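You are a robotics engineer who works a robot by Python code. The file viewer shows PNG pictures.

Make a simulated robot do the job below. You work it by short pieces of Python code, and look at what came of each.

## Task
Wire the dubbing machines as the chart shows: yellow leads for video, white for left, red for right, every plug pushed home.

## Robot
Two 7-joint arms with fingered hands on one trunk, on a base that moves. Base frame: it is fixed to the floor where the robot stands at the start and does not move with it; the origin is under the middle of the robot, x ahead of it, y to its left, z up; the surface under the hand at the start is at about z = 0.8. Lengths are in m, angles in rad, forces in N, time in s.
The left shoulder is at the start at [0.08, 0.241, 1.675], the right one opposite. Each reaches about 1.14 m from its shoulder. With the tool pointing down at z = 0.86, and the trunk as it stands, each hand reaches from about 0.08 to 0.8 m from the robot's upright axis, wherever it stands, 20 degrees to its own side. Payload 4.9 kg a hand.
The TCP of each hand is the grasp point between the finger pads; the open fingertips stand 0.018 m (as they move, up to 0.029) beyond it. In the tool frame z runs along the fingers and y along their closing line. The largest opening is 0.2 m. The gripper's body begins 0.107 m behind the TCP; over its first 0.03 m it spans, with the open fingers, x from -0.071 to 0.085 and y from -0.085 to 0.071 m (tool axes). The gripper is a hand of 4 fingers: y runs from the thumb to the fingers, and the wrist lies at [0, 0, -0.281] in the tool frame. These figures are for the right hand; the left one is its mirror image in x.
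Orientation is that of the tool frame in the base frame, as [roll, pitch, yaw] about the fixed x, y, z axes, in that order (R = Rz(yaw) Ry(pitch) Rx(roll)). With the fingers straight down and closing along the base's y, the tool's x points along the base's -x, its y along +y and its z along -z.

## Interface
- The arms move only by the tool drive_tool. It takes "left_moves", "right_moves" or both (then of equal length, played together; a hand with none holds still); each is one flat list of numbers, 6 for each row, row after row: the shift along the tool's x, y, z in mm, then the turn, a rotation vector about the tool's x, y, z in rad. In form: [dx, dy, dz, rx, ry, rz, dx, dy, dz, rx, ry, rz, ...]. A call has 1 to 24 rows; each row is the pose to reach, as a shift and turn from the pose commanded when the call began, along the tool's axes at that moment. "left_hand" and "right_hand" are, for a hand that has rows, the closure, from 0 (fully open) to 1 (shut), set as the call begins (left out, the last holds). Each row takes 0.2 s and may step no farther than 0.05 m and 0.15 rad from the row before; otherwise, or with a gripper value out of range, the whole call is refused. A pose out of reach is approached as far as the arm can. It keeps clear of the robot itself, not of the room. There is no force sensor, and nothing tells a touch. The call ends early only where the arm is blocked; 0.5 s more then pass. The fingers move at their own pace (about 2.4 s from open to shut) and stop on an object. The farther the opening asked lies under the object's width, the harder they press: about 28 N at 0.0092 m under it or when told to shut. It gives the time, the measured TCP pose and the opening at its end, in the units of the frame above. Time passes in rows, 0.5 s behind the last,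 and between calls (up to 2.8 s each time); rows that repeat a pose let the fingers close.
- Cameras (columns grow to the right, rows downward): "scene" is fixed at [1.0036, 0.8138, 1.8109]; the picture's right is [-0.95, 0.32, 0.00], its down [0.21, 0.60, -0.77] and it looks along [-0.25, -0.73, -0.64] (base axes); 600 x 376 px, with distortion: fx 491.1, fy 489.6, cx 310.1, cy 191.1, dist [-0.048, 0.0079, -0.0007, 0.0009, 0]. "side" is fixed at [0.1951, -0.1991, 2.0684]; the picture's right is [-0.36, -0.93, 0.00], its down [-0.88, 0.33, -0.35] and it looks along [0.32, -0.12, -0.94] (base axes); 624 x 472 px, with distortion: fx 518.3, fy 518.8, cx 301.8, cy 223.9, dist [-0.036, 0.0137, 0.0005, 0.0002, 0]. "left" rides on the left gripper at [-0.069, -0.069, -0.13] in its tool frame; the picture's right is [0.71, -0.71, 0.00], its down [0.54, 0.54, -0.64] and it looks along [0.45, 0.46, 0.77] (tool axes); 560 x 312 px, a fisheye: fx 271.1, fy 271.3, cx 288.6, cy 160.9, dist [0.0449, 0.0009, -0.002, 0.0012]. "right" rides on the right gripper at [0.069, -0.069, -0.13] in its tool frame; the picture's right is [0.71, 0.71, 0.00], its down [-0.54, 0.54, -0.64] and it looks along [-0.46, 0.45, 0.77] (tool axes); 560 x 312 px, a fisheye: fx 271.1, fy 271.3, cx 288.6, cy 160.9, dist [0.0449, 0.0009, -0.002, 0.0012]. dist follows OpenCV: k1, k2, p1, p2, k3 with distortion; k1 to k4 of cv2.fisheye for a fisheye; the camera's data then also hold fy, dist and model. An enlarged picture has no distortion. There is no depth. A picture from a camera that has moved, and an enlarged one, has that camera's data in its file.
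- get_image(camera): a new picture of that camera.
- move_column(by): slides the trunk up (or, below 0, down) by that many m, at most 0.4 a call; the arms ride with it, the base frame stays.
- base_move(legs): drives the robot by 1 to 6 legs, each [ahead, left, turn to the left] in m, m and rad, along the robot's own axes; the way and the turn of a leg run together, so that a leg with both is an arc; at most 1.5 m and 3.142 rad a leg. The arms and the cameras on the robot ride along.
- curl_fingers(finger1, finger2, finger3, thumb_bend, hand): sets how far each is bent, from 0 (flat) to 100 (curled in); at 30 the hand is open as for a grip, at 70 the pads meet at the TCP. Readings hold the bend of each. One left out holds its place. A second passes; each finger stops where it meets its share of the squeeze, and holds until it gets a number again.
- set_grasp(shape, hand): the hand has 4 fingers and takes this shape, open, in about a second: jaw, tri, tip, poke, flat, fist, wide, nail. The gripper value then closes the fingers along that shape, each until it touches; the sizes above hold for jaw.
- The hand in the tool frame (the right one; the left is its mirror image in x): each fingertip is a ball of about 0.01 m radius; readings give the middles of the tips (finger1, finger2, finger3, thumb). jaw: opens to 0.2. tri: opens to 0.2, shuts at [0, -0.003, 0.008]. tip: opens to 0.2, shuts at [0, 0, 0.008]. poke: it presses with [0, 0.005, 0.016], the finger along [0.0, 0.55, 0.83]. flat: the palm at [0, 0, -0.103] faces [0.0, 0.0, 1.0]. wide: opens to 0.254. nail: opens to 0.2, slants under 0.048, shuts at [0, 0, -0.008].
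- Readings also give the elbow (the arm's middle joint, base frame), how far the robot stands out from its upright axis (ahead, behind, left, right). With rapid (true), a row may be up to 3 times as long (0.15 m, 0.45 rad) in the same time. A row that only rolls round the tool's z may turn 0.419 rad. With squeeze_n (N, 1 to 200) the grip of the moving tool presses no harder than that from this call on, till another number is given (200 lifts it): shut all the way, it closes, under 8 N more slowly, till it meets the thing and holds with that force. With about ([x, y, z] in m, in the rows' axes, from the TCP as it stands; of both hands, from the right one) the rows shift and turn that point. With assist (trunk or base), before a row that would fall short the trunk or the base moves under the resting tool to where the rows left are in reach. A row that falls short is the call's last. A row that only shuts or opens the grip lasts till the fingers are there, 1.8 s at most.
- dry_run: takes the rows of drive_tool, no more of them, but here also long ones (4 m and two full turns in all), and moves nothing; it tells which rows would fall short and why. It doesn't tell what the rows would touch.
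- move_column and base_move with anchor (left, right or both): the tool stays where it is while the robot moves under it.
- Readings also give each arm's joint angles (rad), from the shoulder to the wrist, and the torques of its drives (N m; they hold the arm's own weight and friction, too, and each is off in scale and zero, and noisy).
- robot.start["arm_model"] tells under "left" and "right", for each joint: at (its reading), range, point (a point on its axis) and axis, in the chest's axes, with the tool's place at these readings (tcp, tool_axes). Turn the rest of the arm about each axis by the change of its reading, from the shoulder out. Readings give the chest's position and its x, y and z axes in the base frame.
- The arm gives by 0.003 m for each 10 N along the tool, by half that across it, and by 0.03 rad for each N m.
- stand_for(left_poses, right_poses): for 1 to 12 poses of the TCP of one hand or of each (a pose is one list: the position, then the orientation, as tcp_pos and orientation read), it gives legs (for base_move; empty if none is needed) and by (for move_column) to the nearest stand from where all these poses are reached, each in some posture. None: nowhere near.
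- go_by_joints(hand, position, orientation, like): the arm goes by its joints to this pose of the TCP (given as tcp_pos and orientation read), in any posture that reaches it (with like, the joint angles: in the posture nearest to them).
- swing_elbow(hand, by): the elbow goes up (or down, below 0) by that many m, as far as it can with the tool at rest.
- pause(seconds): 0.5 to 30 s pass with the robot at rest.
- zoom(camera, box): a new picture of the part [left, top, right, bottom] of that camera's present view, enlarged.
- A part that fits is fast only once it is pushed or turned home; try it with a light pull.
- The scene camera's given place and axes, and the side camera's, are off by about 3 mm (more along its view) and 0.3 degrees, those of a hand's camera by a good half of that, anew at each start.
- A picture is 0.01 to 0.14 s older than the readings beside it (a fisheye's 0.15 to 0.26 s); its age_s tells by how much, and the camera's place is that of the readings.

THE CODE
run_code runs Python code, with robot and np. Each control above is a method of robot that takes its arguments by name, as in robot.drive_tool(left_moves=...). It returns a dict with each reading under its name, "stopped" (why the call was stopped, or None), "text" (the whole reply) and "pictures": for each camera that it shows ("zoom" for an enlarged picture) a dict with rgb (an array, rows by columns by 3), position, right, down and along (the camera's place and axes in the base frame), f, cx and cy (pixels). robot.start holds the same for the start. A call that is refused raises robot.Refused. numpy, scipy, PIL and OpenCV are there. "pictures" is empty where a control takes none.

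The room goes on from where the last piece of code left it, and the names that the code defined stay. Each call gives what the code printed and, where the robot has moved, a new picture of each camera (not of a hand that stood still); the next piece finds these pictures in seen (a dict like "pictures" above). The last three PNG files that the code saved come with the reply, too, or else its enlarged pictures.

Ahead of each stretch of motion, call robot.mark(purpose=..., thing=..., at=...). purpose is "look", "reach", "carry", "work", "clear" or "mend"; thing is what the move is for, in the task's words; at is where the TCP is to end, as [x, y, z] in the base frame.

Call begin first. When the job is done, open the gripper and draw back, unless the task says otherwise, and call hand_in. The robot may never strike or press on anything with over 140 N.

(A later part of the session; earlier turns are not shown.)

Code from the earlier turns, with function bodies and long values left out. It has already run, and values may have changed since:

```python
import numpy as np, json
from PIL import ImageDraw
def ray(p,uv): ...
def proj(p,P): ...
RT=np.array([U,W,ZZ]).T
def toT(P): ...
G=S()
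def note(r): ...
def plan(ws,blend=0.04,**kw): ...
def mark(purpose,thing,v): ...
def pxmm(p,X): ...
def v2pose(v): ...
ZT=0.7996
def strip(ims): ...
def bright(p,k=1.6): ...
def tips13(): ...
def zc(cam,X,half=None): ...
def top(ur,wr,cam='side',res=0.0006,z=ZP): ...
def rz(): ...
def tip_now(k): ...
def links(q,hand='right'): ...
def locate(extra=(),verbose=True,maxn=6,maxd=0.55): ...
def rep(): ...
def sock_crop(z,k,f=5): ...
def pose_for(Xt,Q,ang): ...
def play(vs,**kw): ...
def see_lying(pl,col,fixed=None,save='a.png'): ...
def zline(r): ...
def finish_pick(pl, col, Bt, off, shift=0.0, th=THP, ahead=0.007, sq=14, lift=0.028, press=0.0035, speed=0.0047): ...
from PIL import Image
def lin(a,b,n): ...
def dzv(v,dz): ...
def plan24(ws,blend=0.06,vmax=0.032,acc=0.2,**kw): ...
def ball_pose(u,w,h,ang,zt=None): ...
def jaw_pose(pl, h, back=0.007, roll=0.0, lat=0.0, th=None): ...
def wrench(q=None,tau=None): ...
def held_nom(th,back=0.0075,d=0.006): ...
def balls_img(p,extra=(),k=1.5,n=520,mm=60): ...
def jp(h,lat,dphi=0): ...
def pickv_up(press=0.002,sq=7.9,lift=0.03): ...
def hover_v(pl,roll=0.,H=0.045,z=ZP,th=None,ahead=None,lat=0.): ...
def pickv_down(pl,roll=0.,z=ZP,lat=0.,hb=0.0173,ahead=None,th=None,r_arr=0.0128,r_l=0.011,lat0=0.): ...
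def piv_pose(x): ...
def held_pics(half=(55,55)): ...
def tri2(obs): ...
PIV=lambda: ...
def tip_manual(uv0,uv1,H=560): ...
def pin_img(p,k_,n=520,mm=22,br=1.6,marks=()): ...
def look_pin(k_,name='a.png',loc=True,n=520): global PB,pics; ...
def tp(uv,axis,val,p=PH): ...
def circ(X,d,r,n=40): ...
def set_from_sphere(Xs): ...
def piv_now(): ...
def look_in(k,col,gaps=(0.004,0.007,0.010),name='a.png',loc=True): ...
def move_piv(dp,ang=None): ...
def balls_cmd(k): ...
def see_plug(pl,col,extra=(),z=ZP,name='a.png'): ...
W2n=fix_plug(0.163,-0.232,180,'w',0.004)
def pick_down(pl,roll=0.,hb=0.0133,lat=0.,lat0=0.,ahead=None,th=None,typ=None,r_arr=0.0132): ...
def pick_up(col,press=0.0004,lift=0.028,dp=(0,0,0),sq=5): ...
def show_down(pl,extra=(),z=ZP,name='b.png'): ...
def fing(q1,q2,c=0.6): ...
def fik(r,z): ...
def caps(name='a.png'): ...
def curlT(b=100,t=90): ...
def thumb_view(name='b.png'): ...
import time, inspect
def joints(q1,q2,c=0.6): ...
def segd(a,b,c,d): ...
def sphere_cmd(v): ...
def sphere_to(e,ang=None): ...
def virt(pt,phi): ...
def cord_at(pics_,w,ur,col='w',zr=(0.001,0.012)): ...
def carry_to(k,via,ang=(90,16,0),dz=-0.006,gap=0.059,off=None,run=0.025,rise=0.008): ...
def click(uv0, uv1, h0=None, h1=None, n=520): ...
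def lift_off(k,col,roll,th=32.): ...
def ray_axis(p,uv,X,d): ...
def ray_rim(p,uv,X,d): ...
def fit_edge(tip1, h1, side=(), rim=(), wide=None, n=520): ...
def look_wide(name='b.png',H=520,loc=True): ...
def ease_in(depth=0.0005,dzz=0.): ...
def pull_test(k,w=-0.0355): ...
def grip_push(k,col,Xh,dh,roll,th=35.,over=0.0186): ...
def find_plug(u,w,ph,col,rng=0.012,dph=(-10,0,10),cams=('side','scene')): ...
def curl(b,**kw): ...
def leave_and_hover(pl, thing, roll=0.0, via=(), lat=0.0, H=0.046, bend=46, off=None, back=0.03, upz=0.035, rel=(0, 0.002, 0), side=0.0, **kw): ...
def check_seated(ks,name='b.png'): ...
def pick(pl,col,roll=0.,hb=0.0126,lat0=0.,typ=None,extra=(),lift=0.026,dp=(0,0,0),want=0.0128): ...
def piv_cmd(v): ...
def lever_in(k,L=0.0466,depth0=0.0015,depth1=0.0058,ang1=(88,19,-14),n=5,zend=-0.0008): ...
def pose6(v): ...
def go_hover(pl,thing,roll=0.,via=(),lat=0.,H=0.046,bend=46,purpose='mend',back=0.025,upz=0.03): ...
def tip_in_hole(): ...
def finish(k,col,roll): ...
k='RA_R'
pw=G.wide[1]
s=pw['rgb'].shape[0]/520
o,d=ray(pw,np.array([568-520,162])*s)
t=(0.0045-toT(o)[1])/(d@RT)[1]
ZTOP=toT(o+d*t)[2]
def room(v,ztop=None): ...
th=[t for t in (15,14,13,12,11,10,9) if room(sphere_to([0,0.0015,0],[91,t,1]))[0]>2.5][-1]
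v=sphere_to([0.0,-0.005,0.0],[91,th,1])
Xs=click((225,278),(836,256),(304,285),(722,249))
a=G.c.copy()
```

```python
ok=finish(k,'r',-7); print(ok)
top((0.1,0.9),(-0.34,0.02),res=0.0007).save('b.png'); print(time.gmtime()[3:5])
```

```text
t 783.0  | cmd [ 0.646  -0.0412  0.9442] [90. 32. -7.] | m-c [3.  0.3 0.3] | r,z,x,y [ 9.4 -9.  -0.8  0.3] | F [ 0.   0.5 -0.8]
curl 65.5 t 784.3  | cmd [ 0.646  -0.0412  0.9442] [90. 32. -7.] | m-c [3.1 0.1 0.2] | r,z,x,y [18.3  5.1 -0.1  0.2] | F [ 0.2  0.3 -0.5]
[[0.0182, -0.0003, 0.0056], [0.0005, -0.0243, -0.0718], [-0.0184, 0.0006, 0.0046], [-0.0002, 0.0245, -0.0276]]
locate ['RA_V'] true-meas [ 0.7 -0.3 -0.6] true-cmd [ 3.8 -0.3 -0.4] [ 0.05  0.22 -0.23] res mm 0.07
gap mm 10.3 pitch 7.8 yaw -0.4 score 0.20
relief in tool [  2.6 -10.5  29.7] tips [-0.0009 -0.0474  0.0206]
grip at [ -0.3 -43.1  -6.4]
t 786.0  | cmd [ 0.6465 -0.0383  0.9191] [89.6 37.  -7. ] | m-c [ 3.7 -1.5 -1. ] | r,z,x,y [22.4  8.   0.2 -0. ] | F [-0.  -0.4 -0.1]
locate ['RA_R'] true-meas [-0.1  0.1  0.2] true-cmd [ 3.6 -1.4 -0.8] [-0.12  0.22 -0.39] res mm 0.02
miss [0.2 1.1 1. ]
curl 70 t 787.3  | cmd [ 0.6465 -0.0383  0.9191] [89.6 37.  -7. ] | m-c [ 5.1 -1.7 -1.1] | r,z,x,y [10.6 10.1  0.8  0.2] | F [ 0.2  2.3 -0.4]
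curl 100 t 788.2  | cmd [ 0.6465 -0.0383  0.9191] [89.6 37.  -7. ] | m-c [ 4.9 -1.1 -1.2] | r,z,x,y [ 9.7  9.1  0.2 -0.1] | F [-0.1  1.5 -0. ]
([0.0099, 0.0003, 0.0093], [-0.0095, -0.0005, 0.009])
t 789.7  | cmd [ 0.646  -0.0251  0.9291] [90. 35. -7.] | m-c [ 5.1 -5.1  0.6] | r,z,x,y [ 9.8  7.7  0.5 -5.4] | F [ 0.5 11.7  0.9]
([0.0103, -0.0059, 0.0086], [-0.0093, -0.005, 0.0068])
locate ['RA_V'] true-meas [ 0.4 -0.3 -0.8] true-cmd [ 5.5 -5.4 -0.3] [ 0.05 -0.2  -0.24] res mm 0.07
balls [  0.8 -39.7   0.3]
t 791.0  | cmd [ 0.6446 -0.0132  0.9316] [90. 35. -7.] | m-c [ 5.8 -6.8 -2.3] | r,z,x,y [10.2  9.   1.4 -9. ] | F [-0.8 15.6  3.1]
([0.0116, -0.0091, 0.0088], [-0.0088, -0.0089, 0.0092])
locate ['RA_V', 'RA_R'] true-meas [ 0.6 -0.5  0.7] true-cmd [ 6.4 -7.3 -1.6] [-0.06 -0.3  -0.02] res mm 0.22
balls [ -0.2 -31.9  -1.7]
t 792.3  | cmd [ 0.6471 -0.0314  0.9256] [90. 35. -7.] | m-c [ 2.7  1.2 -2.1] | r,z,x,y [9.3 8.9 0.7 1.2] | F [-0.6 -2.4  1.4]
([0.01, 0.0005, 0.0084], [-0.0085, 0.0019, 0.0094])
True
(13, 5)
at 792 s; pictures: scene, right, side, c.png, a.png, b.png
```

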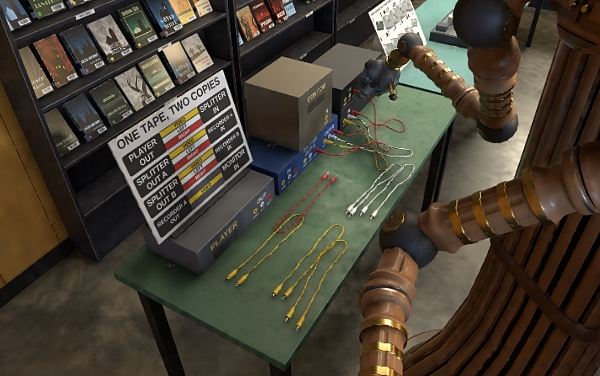

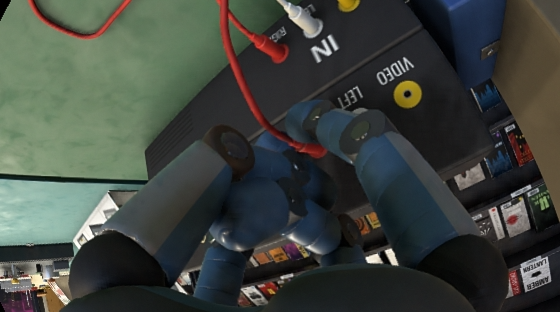

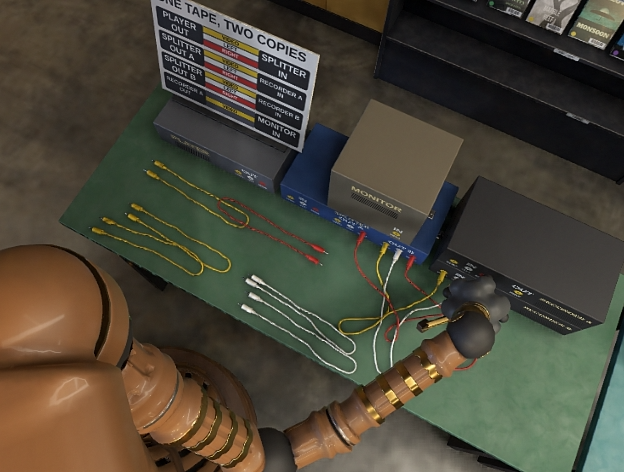

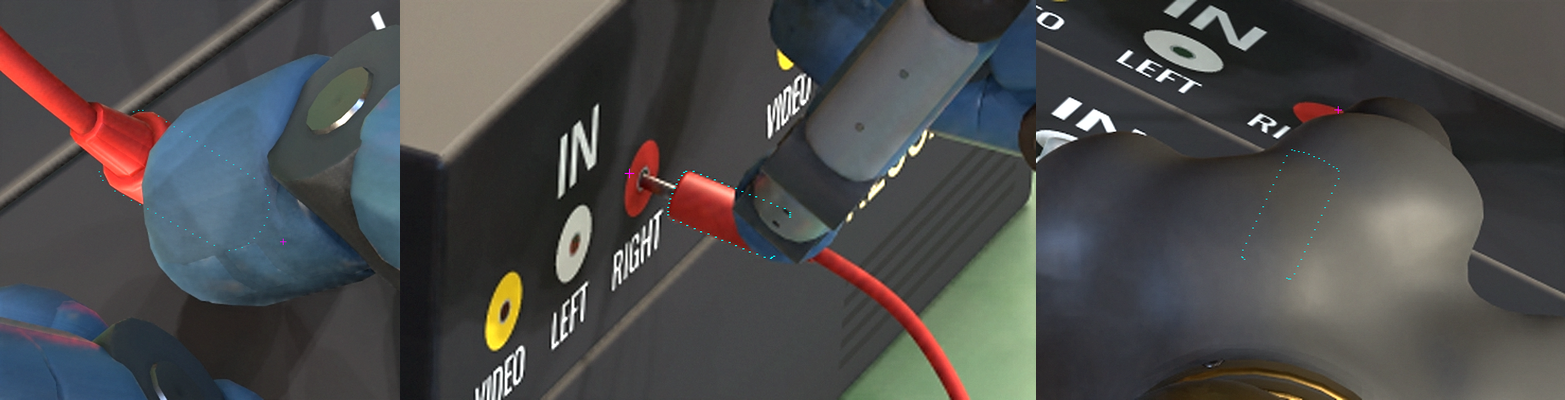

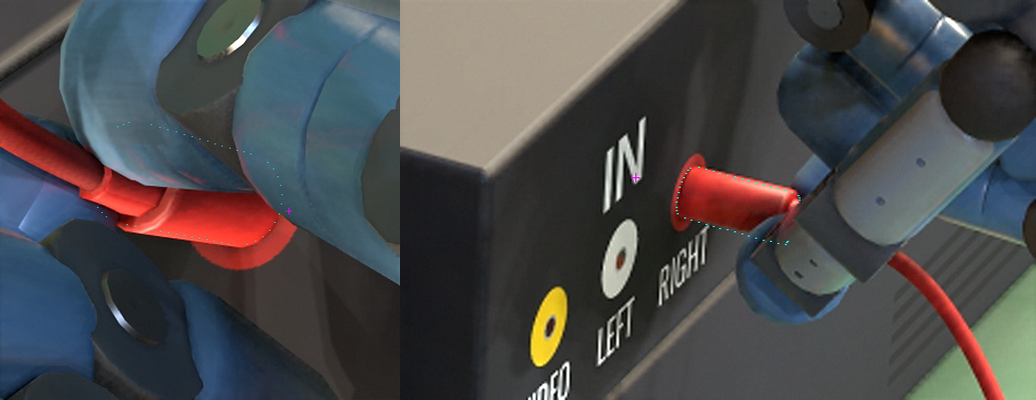

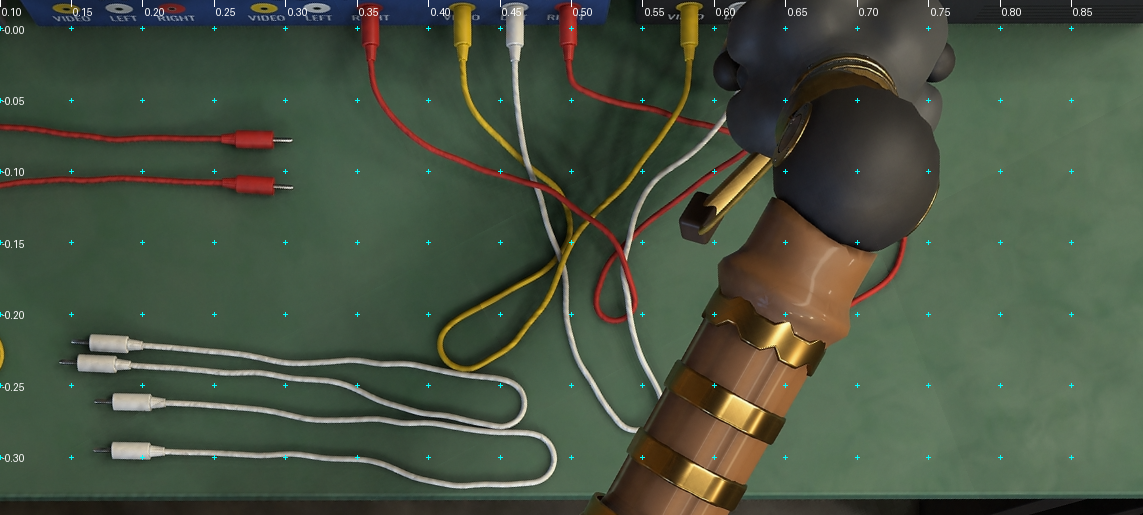

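```python
G.used.add('RA_R'); G.ztop=9
R1n=find_plug(0.278,-0.1105,-1,'r'); R1f=find_plug(0.278,-0.0775,-2,'r'); pl=R1n.copy()
OFFP=np.r_[0.0043,-0.0012,-0.0014,0,0,0]
if leave_and_hover(pl,'red lead, first plug',roll=3.,lat=-0.004,via=[[0.52,-0.165,0.93,55,14,0],[0.31,-0.145,0.878,8,4,3]],rel=(0.0003,0.0025,-0.0005)):
    pl=see_plug(pl,'r',extra=[(*R1f,'r')])
check_seated(['RA_R','RA_L'])
```

```text
[ 0.2788 -0.1091 -4.3148] 0.72
[ 0.2783 -0.0773 -1.1026] 0.72
t 792.8  | cmd [ 0.6474 -0.0289  0.9251] [90. 35. -7.] | m-c [ 3.5 -1.5  0.5] | r,z,x,y [10.8  9.3  0.1 -0.2] | F [1.  0.7 0.8]
curl 46 t 794.1  | cmd [ 0.6474 -0.0289  0.9251] [90. 35. -7.] | m-c [ 3.7 -1.4  0.9] | r,z,x,y [15.5  9.4  0.8  0. ] | F [ 0.2  0.6 -0.9]
t 795.4  | cmd [ 0.6471 -0.0614  0.9606] [90. 35. -7.] | m-c [ 3.1 -0.3 -0. ] | r,z,x,y [21.2  8.9  1.2 -0.4] | F [-0.3  0.3 -0.7]
17 rows
every row is in reach
t 799.1  | cmd [ 0.2538 -0.1104  0.8377] [-4.3  2.   3. ] | m-c [ 3.6 -1.1 -1.3] | r,z,x,y [69.   8.2  0.9  0.4] | F [ 0.   0.2 -0.3]
[[0.0699, 0.0007, 0.0076], [0.0009, -0.0245, -0.073], [-0.0681, 0.0, 0.0089], [0.0, 0.0211, -0.0226]] [0.286, -0.182, 0.714, 2.065, 0.091, -1.869, 1.529]
locate ['plug'] true-meas [ 4.4 -2.4  1.3] true-cmd [ 8.  -3.6  0. ] [ 0.32  0.18 -0.01] res mm 0.17
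hand cam [ 0.2789 -0.1089 -3.8518] 0.68 vs given [0.1 0.2 0.5]
two cams [ 0.2794 -0.1091  0.8051] [355.8  -0.8] [(np.float32(0.69), np.float32(0.47)), (np.float32(0.72), np.float32(0.39))]
at 799 s; pictures: scene, right, side, a.png, b.png
```

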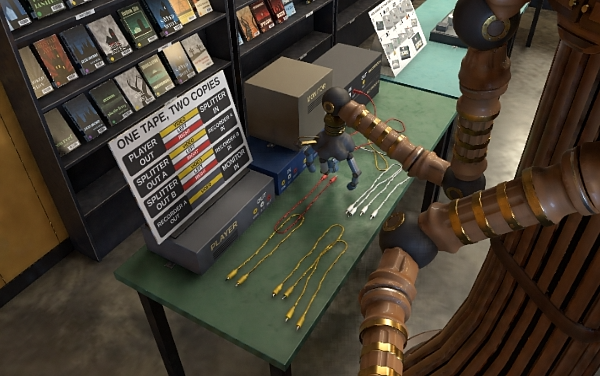

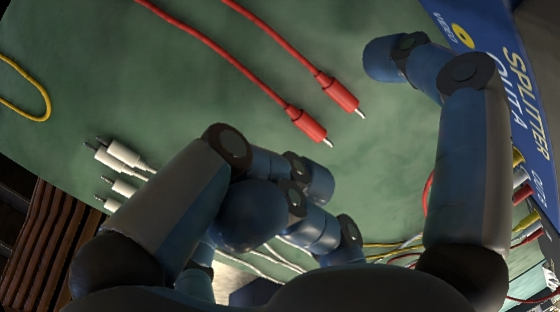

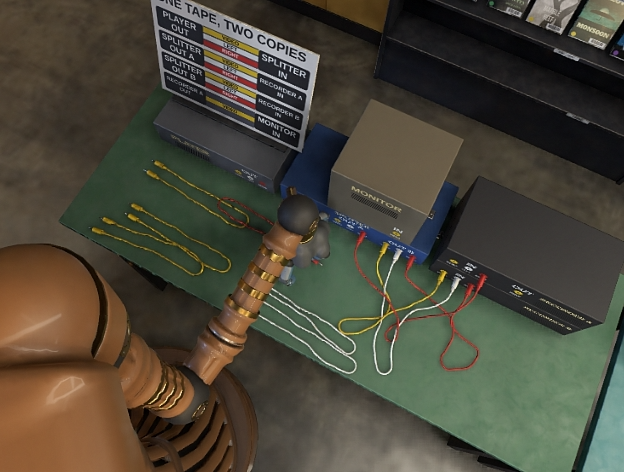

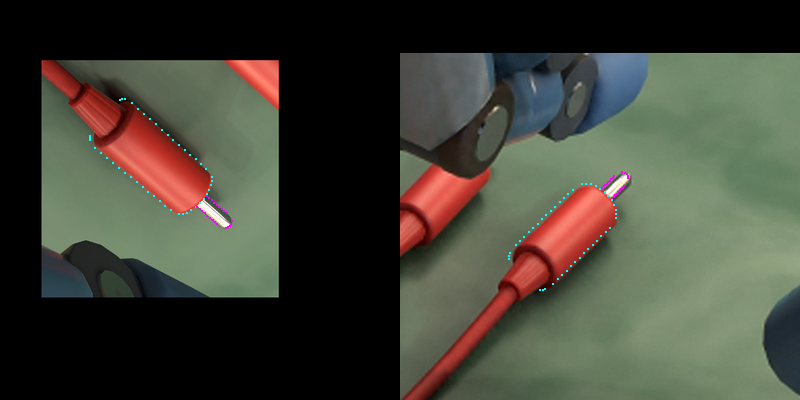

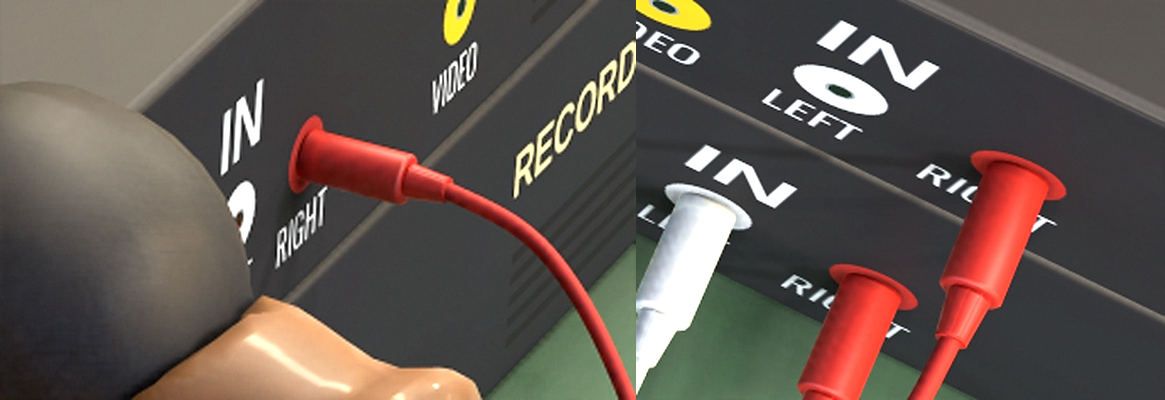

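```python
locate(extra=[(*R1f,'r'),(*R1n,'r'),(*W2n,'w')])
def hand_check(name='a.png'):
    ims=[]
    for cam,half in (('scene',(40,25)),('side',(44,33))):
        q=zc(cam,G.P+np.array([0,0,0.03]),half); s=520/q['rgb'].shape[0]; I=Image.fromarray(bright(q,1.5)['rgb']).resize((int(q['rgb'].shape[1]*s),520),Image.LANCZOS); dr=ImageDraw.Draw(I)
        for (P_,R_,col) in ((G.P,G.R,'red'),(G.tP,G.tR,'cyan')):
            for t in G.r['right_fingertips']:
                X=P_+R_@np.array(t); a,b=(proj(q,X)[0]+.5)*s; r_=pxmm(q,X)*10*s; dr.ellipse([a-r_,b-r_,a+r_,b+r_],outline=col)
        ims.append(I)
    strip(ims).save(name)
hand_check()
q=G.r['right_joint angles']; pts,axs,Rs,P=links(q); print(np.round(P-G.P,4) if np.shape(P)==(3,) else P)
print({k_:v for k_,v in robot.start['arm_model']['right'].items()} if False else [ (j.get('range')) for j in robot.start['arm_model']['right']] if isinstance(robot.start['arm_model']['right'],list) else {k_:(v if k_=='range' else None) for k_,v in robot.start['arm_model']['right'].items()})
```

```text
locate ['plug', 'plug', 'plug'] true-meas [ 1.7 -1.1  4.8] true-cmd [ 5.3 -2.2  3.5] [-1.01  0.22  0.05] res mm 0.68
[-0.2902 -0.2569 -1.4561]
{'at': None, 'range': [[-1.8675, 1.8675], [-1.15192, 2.16421], [-2.56563, 2.56563], [0.03491, 2.56563], [-2.86234, 2.86234], [-2.00713, 2.00713], [-3.00197, 3.00197]], 'point': None, 'axis': None, 'slides': None, 'tcp': None, 'tool_axes': None}
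at 799 s; pictures: a.png
```

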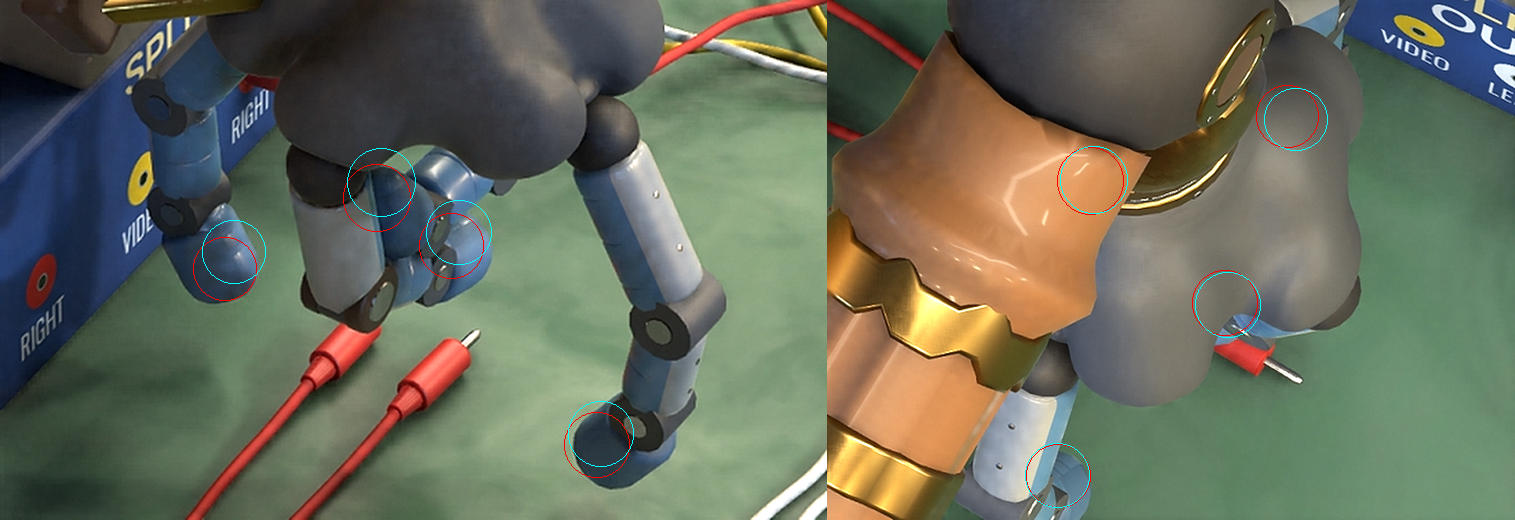

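```python
v=hover_v(R1n,3.,H=0.044,lat=-0.002)-OFFP; play([v])
pl=see_plug(R1n,'r',extra=[(*R1f,'r')])
```

```text
t 799.6  | cmd [ 0.2539 -0.1085  0.8357] [-4.3  2.   3. ] | m-c [ 2.1 -0.2  0.2] | r,z,x,y [69.   8.2  0.9  0.4] | F [ 0.3 -0.3  0.1]
locate ['SA_V', 'plug'] true-meas [ 1.7 -2.4 -0.1] true-cmd [ 3.8 -2.6  0.1] [ 0.03 -0.09 -0.17] res mm 0.81
hand cam [ 0.2779 -0.1087 -4.2442] 0.72 vs given [-0.9  0.5  0.1]
two cams [ 0.2787 -0.109   0.8052] [354.1   1.5] [(np.float32(0.53), np.float32(0.27)), (np.float32(0.64), np.float32(0.4))]
at 800 s; pictures: scene, side, a.png
```

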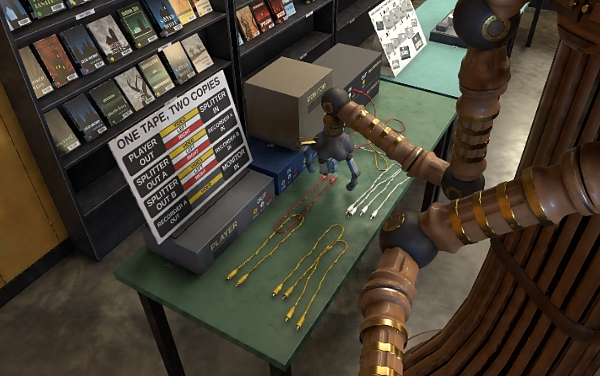

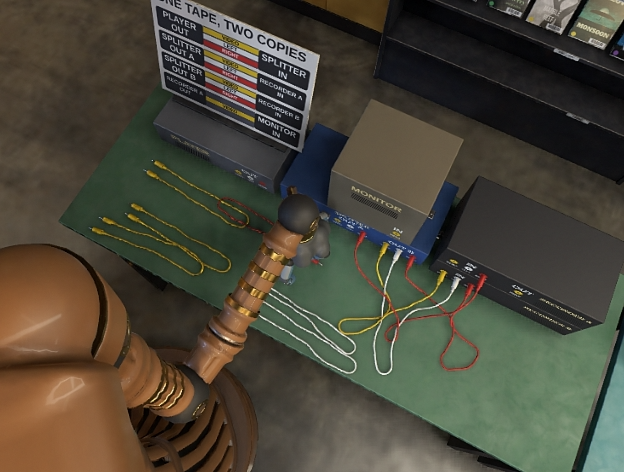

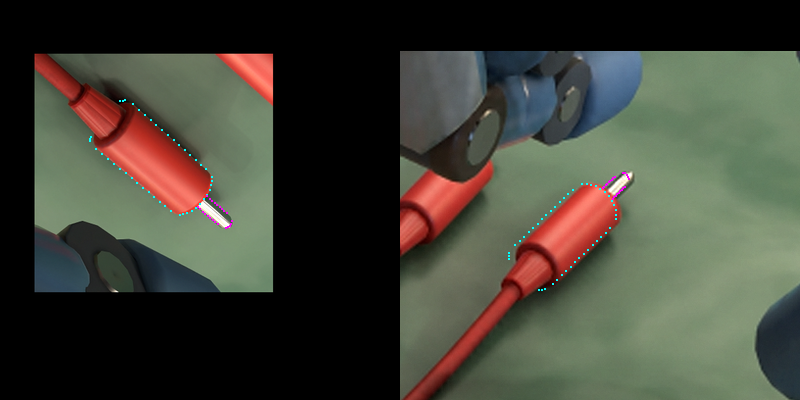

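```python
k='P_R'; OFFR=np.r_[0.0043,-0.002,-0.0016,0,0,0]
if pick(pl,'r',roll=3.,typ=[0.0044,-0.003,-0.0006],extra=[(*R1f,'r')],lift=0.03,want=0.0123,hb=0.0122):
    z=zc('scene',G.P,(22,13.8)); Image.fromarray(bright(z,1.6)['rgb']).save('c.png')
    if rz()[0]<0.01115 and carry_to(k,[[0.25,-0.098,0.868,42,5,2],[0.19,-0.102,0.88,85,9,0],[0.10,-0.125,0.872,100,13,0],[0.063,-0.13,0.853,93,15,0]],ang=(90,16,0),dz=-0.011,gap=0.057):
        G.x=np.array([-0.4,4,2,0,0]); G.Xt,G.dt=piv_pose(G.x)
        look_wide(); look_pin(k,loc=False); tip_now(k)
else: look_wide()
```

```text
t 800.3  | cmd [ 0.2534 -0.1045  0.8335] [-4.2  2.   3. ] | m-c [ 2.8 -2.   0.9] | r,z,x,y [69.   8.2  0.9  0.4] | F [-0.1  0.2 -0.3]
curl 100 t 801.6  | cmd [ 0.2534 -0.1045  0.8335] [-4.2  2.   3. ] | m-c [ 2.7 -1.6  0.9] | r,z,x,y [51.5  6.4  0.2  0. ] | F [ 0.3 -0.1 -0.4]
t 803.3  | cmd [ 0.2534 -0.1045  0.8195] [-4.2  2.   3. ] | m-c [ 2.6 -1.7 -0.7] | r,z,x,y [27.3 -2.   0.3 -0.3] | F [ 0.1 -0.1 -0. ]
t 807.1  | cmd [ 0.2534 -0.1045  0.8023] [-4.2  2.   3. ] | m-c [ 3.3 -0.3  0. ] | r,z,x,y [ 10.4 -10.8   0.8  -0.5] | F [ 1.   0.3 -4.3]
locate ['SA_V', 'SA_L'] true-meas [ 0.7 -1.2  0. ] true-cmd [ 4.  -1.5  0.1] [-0.05 -0.03  0.16] res mm 0.07
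balls z 13.5 final 13.2 press 0.2 rear face [-1.   7.7 -3.1]
t 807.7  | cmd [ 0.2534 -0.1045  0.8021] [-4.2  2.   3. ] | m-c [ 3.3 -0.3  0.2] | r,z,x,y [ 10.4 -10.8   0.8  -0.5] | F [ 1.   0.1 -3.9]
curl 100 t 809.0  | cmd [ 0.2534 -0.1045  0.8021] [-4.2  2.   3. ] | m-c [ 3.3 -0.2  0.4] | r,z,x,y [ 10.4 -10.2   0.8  -0.4] | F [ 1.1  0.1 -4.4]
t 810.5  | cmd [ 0.2534 -0.1045  0.8321] [-4.2  2.   3. ] | m-c [ 4.2 -1.9 -1. ] | r,z,x,y [11.4 -9.6  1.4 -0.1] | F [ 0.5 -0.3 -0.6]
[[0.0128, -0.0001, -0.0108], [0.0, -0.0204, -0.0735], [-0.0099, -0.0001, -0.0084], [0.0003, 0.0242, -0.0277]]
at 811 s; pictures: scene, right, side, c.png
```

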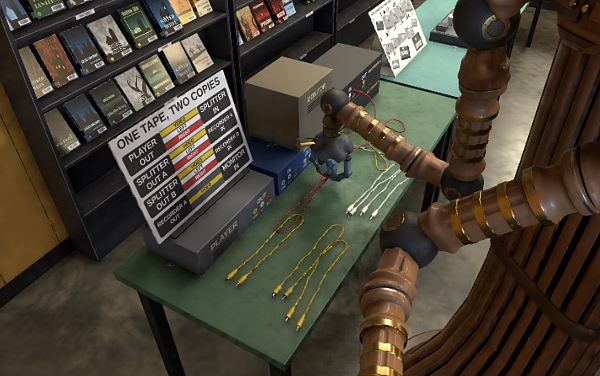

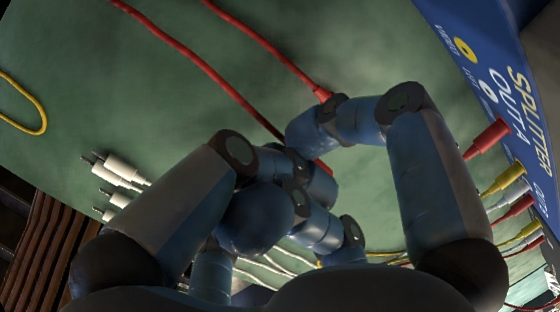

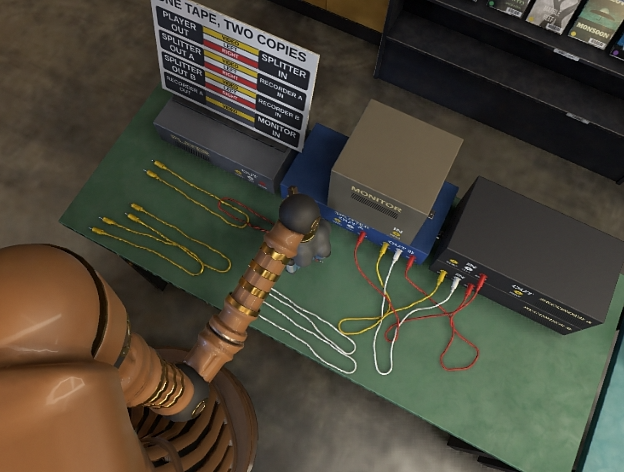

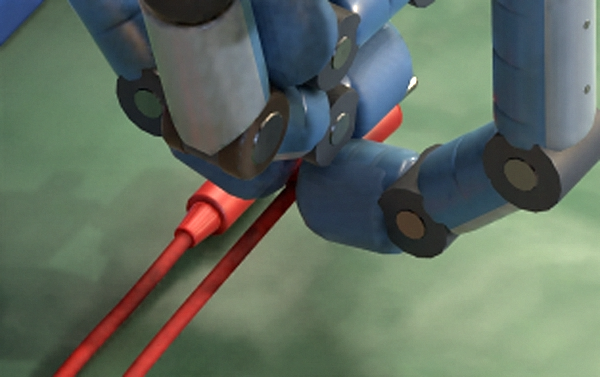

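```python
r=robot.curl_fingers(hand='right',finger1=100); note(r); rep(); print(r['right_fingertips'])
z=zc('scene',G.P,(22,13.8)); Image.fromarray(bright(z,1.6)['rgb']).save('c.png')
G.xm=rz()[2]; G.zp=rz()[1]+0.0075
look_wide()
```

```text
t 811.5  | cmd [ 0.2534 -0.1045  0.8321] [-4.2  2.   3. ] | m-c [ 3.7 -2.1 -1. ] | r,z,x,y [10.5 -8.8  0.6  0.4] | F [ 0.2 -0.1 -0.3]
[[0.0111, 0.0008, -0.0091], [0.0, -0.0204, -0.0735], [-0.0099, -0.0001, -0.0084], [-0.0005, 0.0246, -0.0273]]
locate ['SA_V', 'SA_L'] true-meas [ 0.1 -0.9 -0.2] true-cmd [ 3.8 -3.  -1.2] [-0.11 -0.03  0.03] res mm 0.18
at 812 s; pictures: scene, side, c.png, b.png
```

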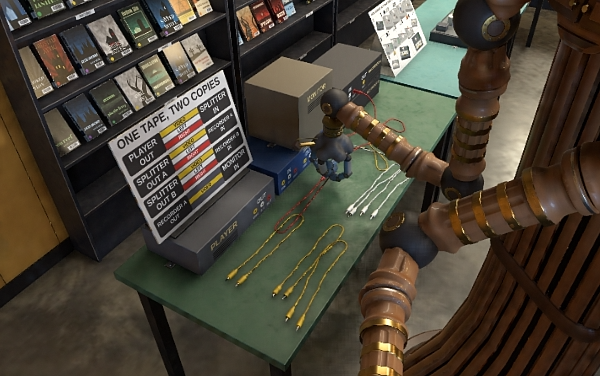

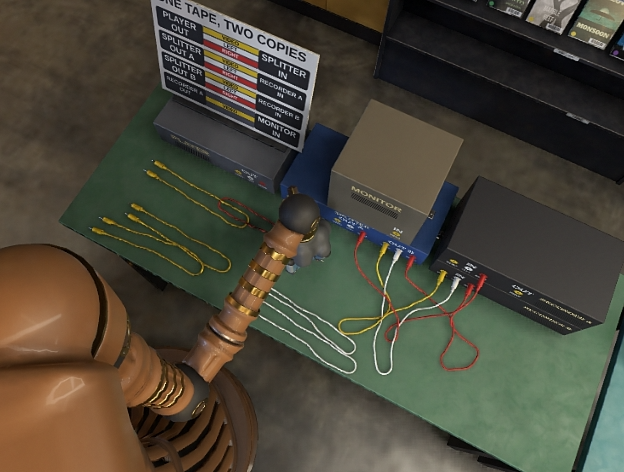

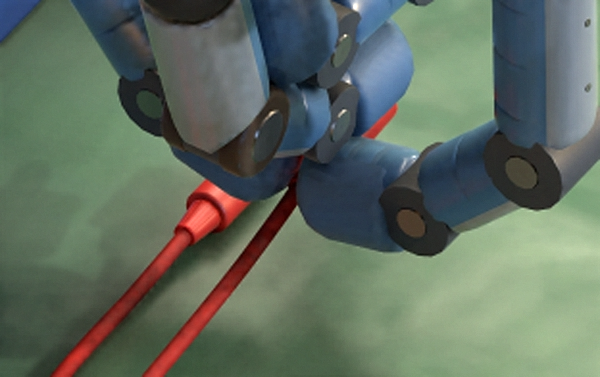

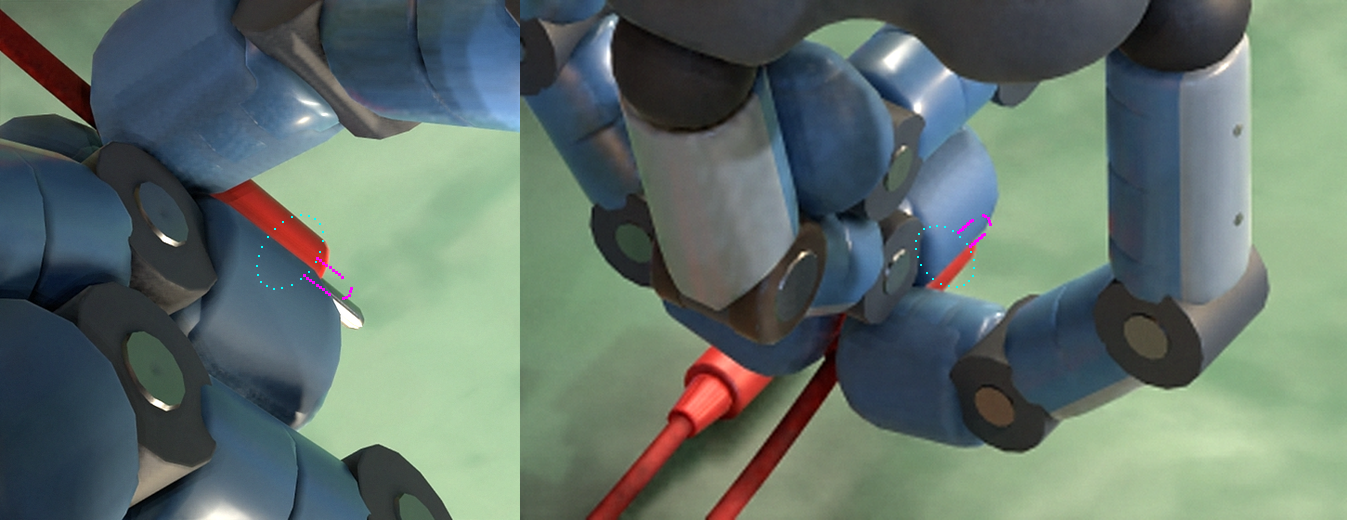

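```python
G.off=OFFR
if carry_to(k,[[0.252,-0.098,0.866,42,5,2],[0.195,-0.10,0.878,85,9,0],[0.10,-0.125,0.872,100,13,0],[0.063,-0.13,0.853,93,15,0]],ang=(90,16,0),dz=-0.011,gap=0.059):
    G.x=np.array([1,4,2,0,0]); G.Xt,G.dt=piv_pose(G.x)
    look_wide(); look_pin(k,loc=False); tip_now(k)
```

```text
23 rows
every row is in reach
t 816.5  | cmd [ 0.0662 -0.0537  0.8249] [90. 16.  0.] | m-c [ 3.2 -2.1 -3.4] | r,z,x,y [10.5 -8.8  0.6  0.4] | F [ 0.4  0.4 -0.4]
([0.0111, 0.0008, -0.0091], [-0.0099, -0.0001, -0.0084]) [-0.082, -0.213, 0.602, 2.035, 0.028, -1.593, 0.358]
locate ['P_L', 'P_R', 'SA_L'] true-meas [-0.3 -0.6 -0.6] true-cmd [ 2.9 -2.6 -4. ] [0.01 0.01 0.12] res mm 0.21
tip-socket mm [ -3.1 -13.6   3.4] [92.1 20. ]
at 817 s; pictures: scene, right, side, b.png, a.png
```

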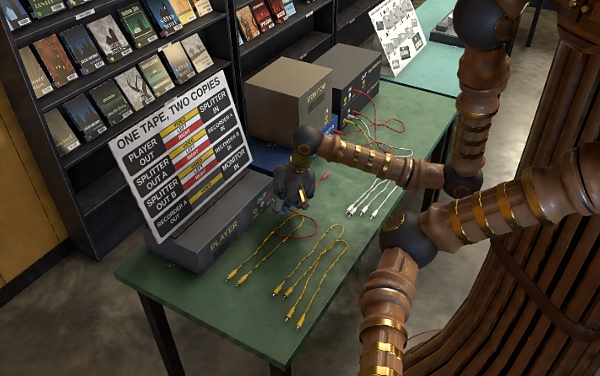

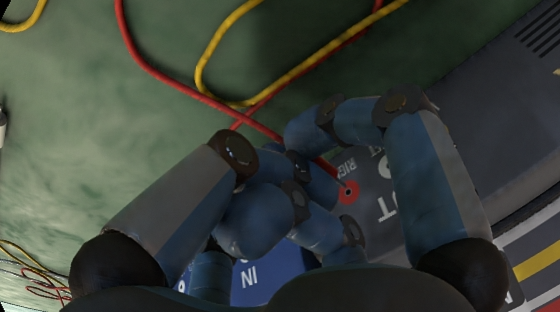

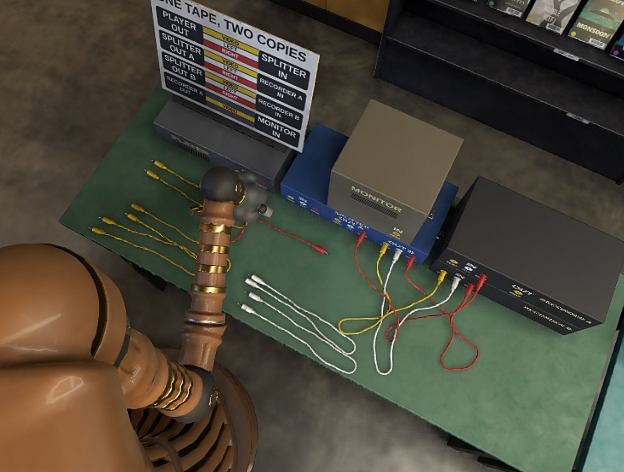

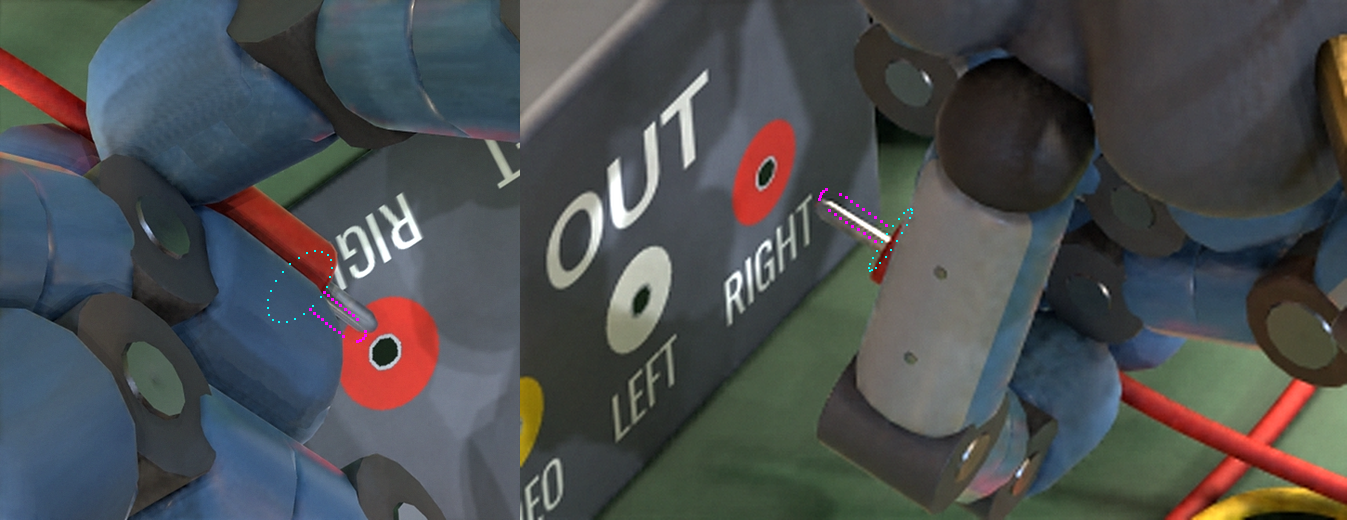

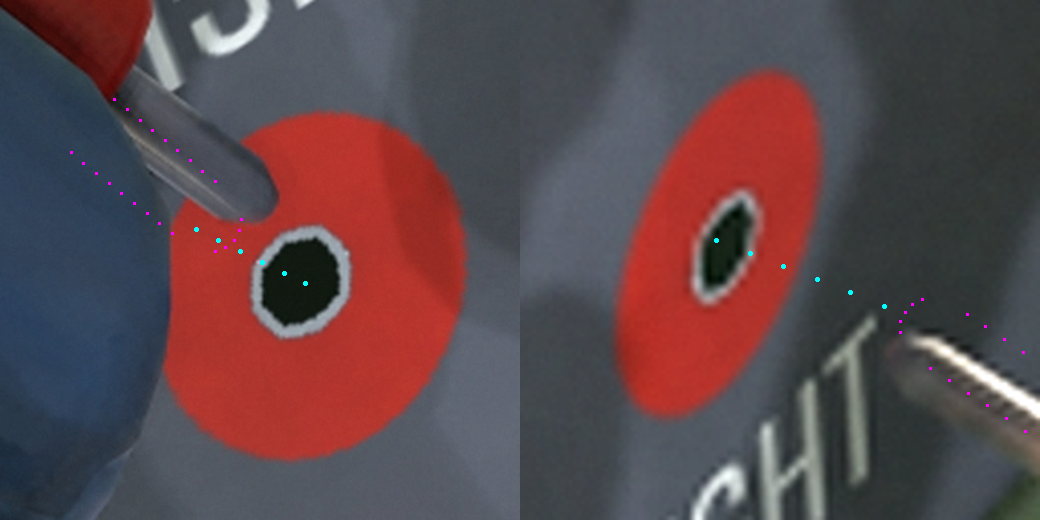

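```python
def near(uv0,uv1,h0,h1,gap=0.004,ang=None,kz=1.0,dz=0.):
    global Xs
    Xs=click(uv0,uv1,h0,h1); e=G.e_s
    v=sphere_to([0,-gap,e[2]*(1-kz)+dz],ang); rm=room(v); print('pivot',np.round(piv_cmd(v)*1000,1),'room',rm)
    if rm[0]>2 and rm[1]>3:
        mark('carry',G.thing,v); play(plan([v],vmax=0.006,wmax=0.06))
        look_pin(k); tip_now(k)
near((246,190),(917,367),(301,282),(727,246),gap=0.0042,ang=[88,16,0],dz=-0.0005)
```

```text
res mm [ 0.01 -0.04  0.01 -0.04]
sphere-socket [ -5.7 -15.3   3. ] slide,pitch,yaw [1.1 4.2 5.2] world [95.5 20.2]
pivot [  2.8 -48.7 -16.9] room [11.1 25.7]
t 817.9  | cmd [ 0.0703 -0.0427  0.8214] [88. 16.  0.] | m-c [ 3.5 -2.3 -0.9] | r,z,x,y [10.5 -8.8  0.6  0.4] | F [ 0.4 -0.3  0.7]
locate ['P_V', 'P_R', 'SA_L'] true-meas [-0.1 -0.2 -0.8] true-cmd [ 3.3 -2.5 -1.8] [ 0.09  0.24 -0.05] res mm 0.14
tip-socket mm [ 0.2 -2.6  2.5] [93.7 20.4]
at 818 s; pictures: scene, right, side, a.png
```

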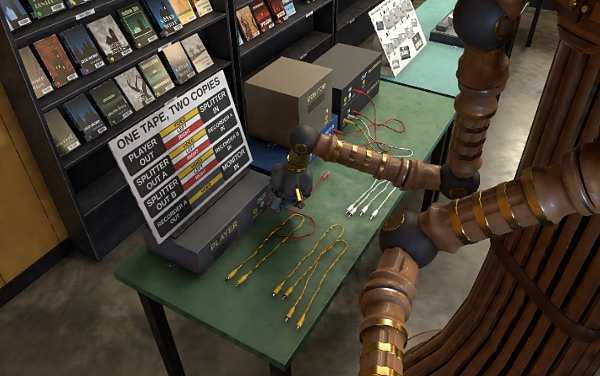

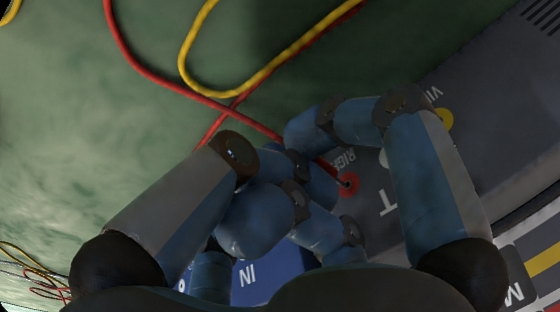

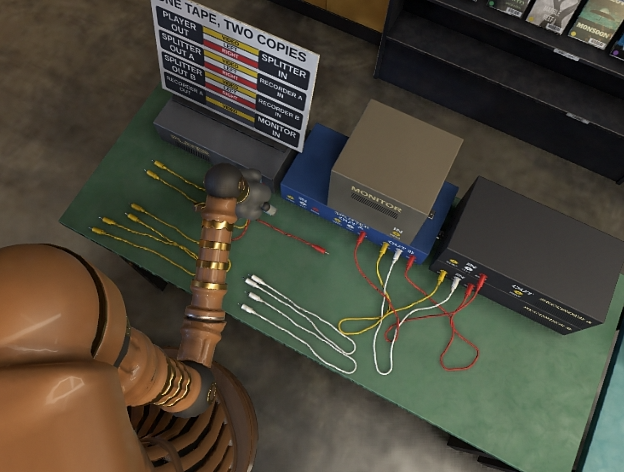

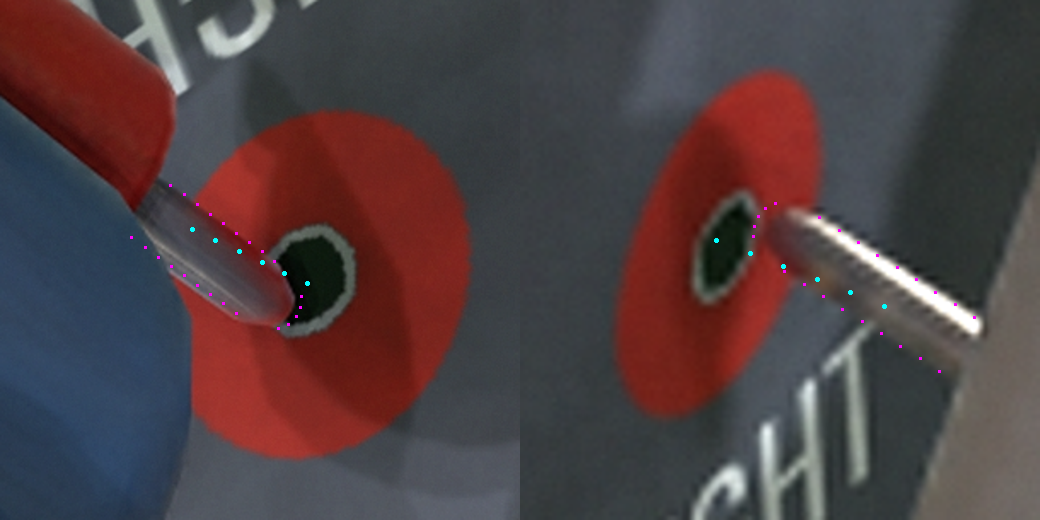

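```python
Xs=click((264,294),(795,238),(307,280),(727,246))
ease_in(0.0003,dzz=0.0002); print(room(G.c)); look_pin(k); tip_now(k)
```

```text
res mm [ 0.   -0.01  0.   -0.01]
sphere-socket [ 0.8 -3.7  1.6] slide,pitch,yaw [1.3 3.6 4.7] world [93.1 19.8]
t 819.1  | cmd [ 0.0696 -0.0387  0.8201] [88. 16.  0.] | m-c [ 4.3 -2.5 -0.9] | r,z,x,y [10.5 -8.8  0.6  0.4] | F [ 0.3 -0.3  0.7]
[ 7.5 26.5]
locate ['P_V', 'P_L', 'P_R', 'SA_L'] true-meas [-0.8 -0.6 -1.6] true-cmd [ 3.5 -3.1 -2.5] [ 0.06  0.24 -0.  ] res mm 0.34
tip-socket mm [ 0.1  1.2 -0. ] [93.  19.8]
at 819 s; pictures: scene, right, side, a.png
```

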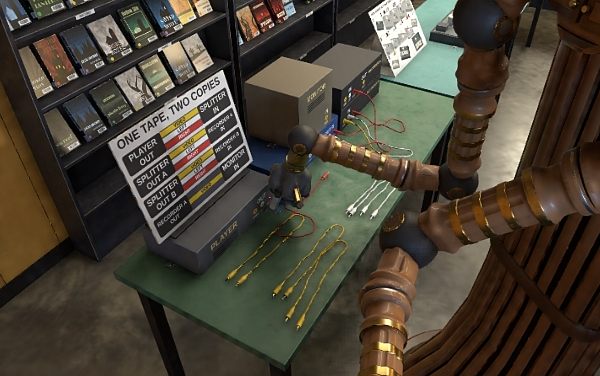

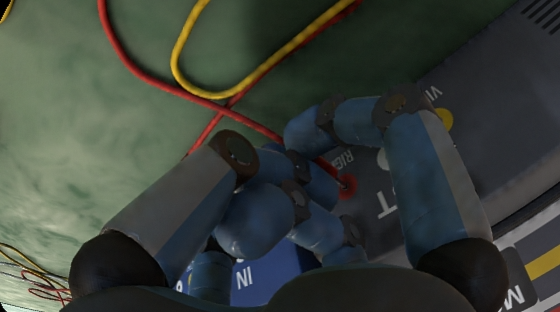

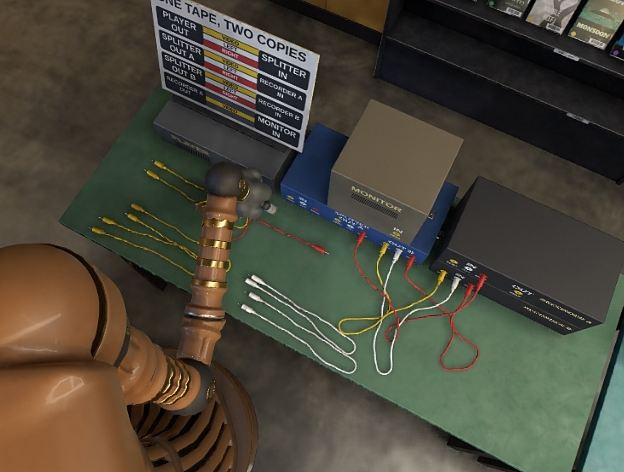

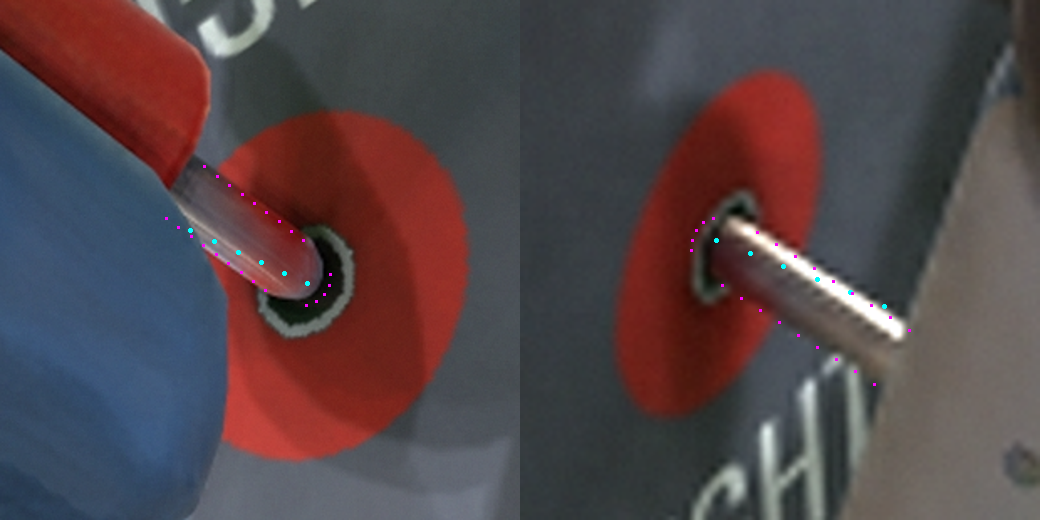

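```python
def lever(k,ang1,n=6,pre=(0.0002,0.0008,0.0005),**kw):
    a=G.c.copy(); a[:3]+=pre; mark('carry',G.thing,a); play([a]); locate()
    lever_in(k,ang1=ang1,n=n,**kw); print(tips13()); look_pin(k); print('pivot',np.round(piv_now()*1000,1))
lever(k,(89,19,0),n=5)
```

```text
t 819.6  | cmd [ 0.0698 -0.0379  0.8206] [88. 16.  0.] | m-c [ 3.6 -2.2 -2.1] | r,z,x,y [10.9 -8.7  1.  -0.5] | F [0.4 0.6 0.2]
locate ['P_V', 'P_L', 'P_R', 'SA_V', 'SA_L'] true-meas [-0.3 -1.  -0.3] true-cmd [ 3.3 -3.2 -2.4] [ 0.04  0.25 -0.04] res mm 0.45
pivot [  2.6 -44.5 -15.7] L now 48.6
room 4.8
t 821.5  | cmd [ 0.0672 -0.0342  0.8355] [89. 19.  0.] | m-c [ 3.9 -2.3 -1.6] | r,z,x,y [10.9 -8.4  1.1 -1. ] | F [0.3 2.4 0.2]
([0.012, -0.0012, -0.0083], [-0.0098, -0.0009, -0.0086])
locate ['P_R'] true-meas [-0.6 -0.4 -1.1] true-cmd [ 3.4 -2.7 -2.7] [ 0.08  0.1  -0.23] res mm 0.09
pivot [  0.1 -40.3  -1.6]
at 821 s; pictures: scene, right, side, a.png
```

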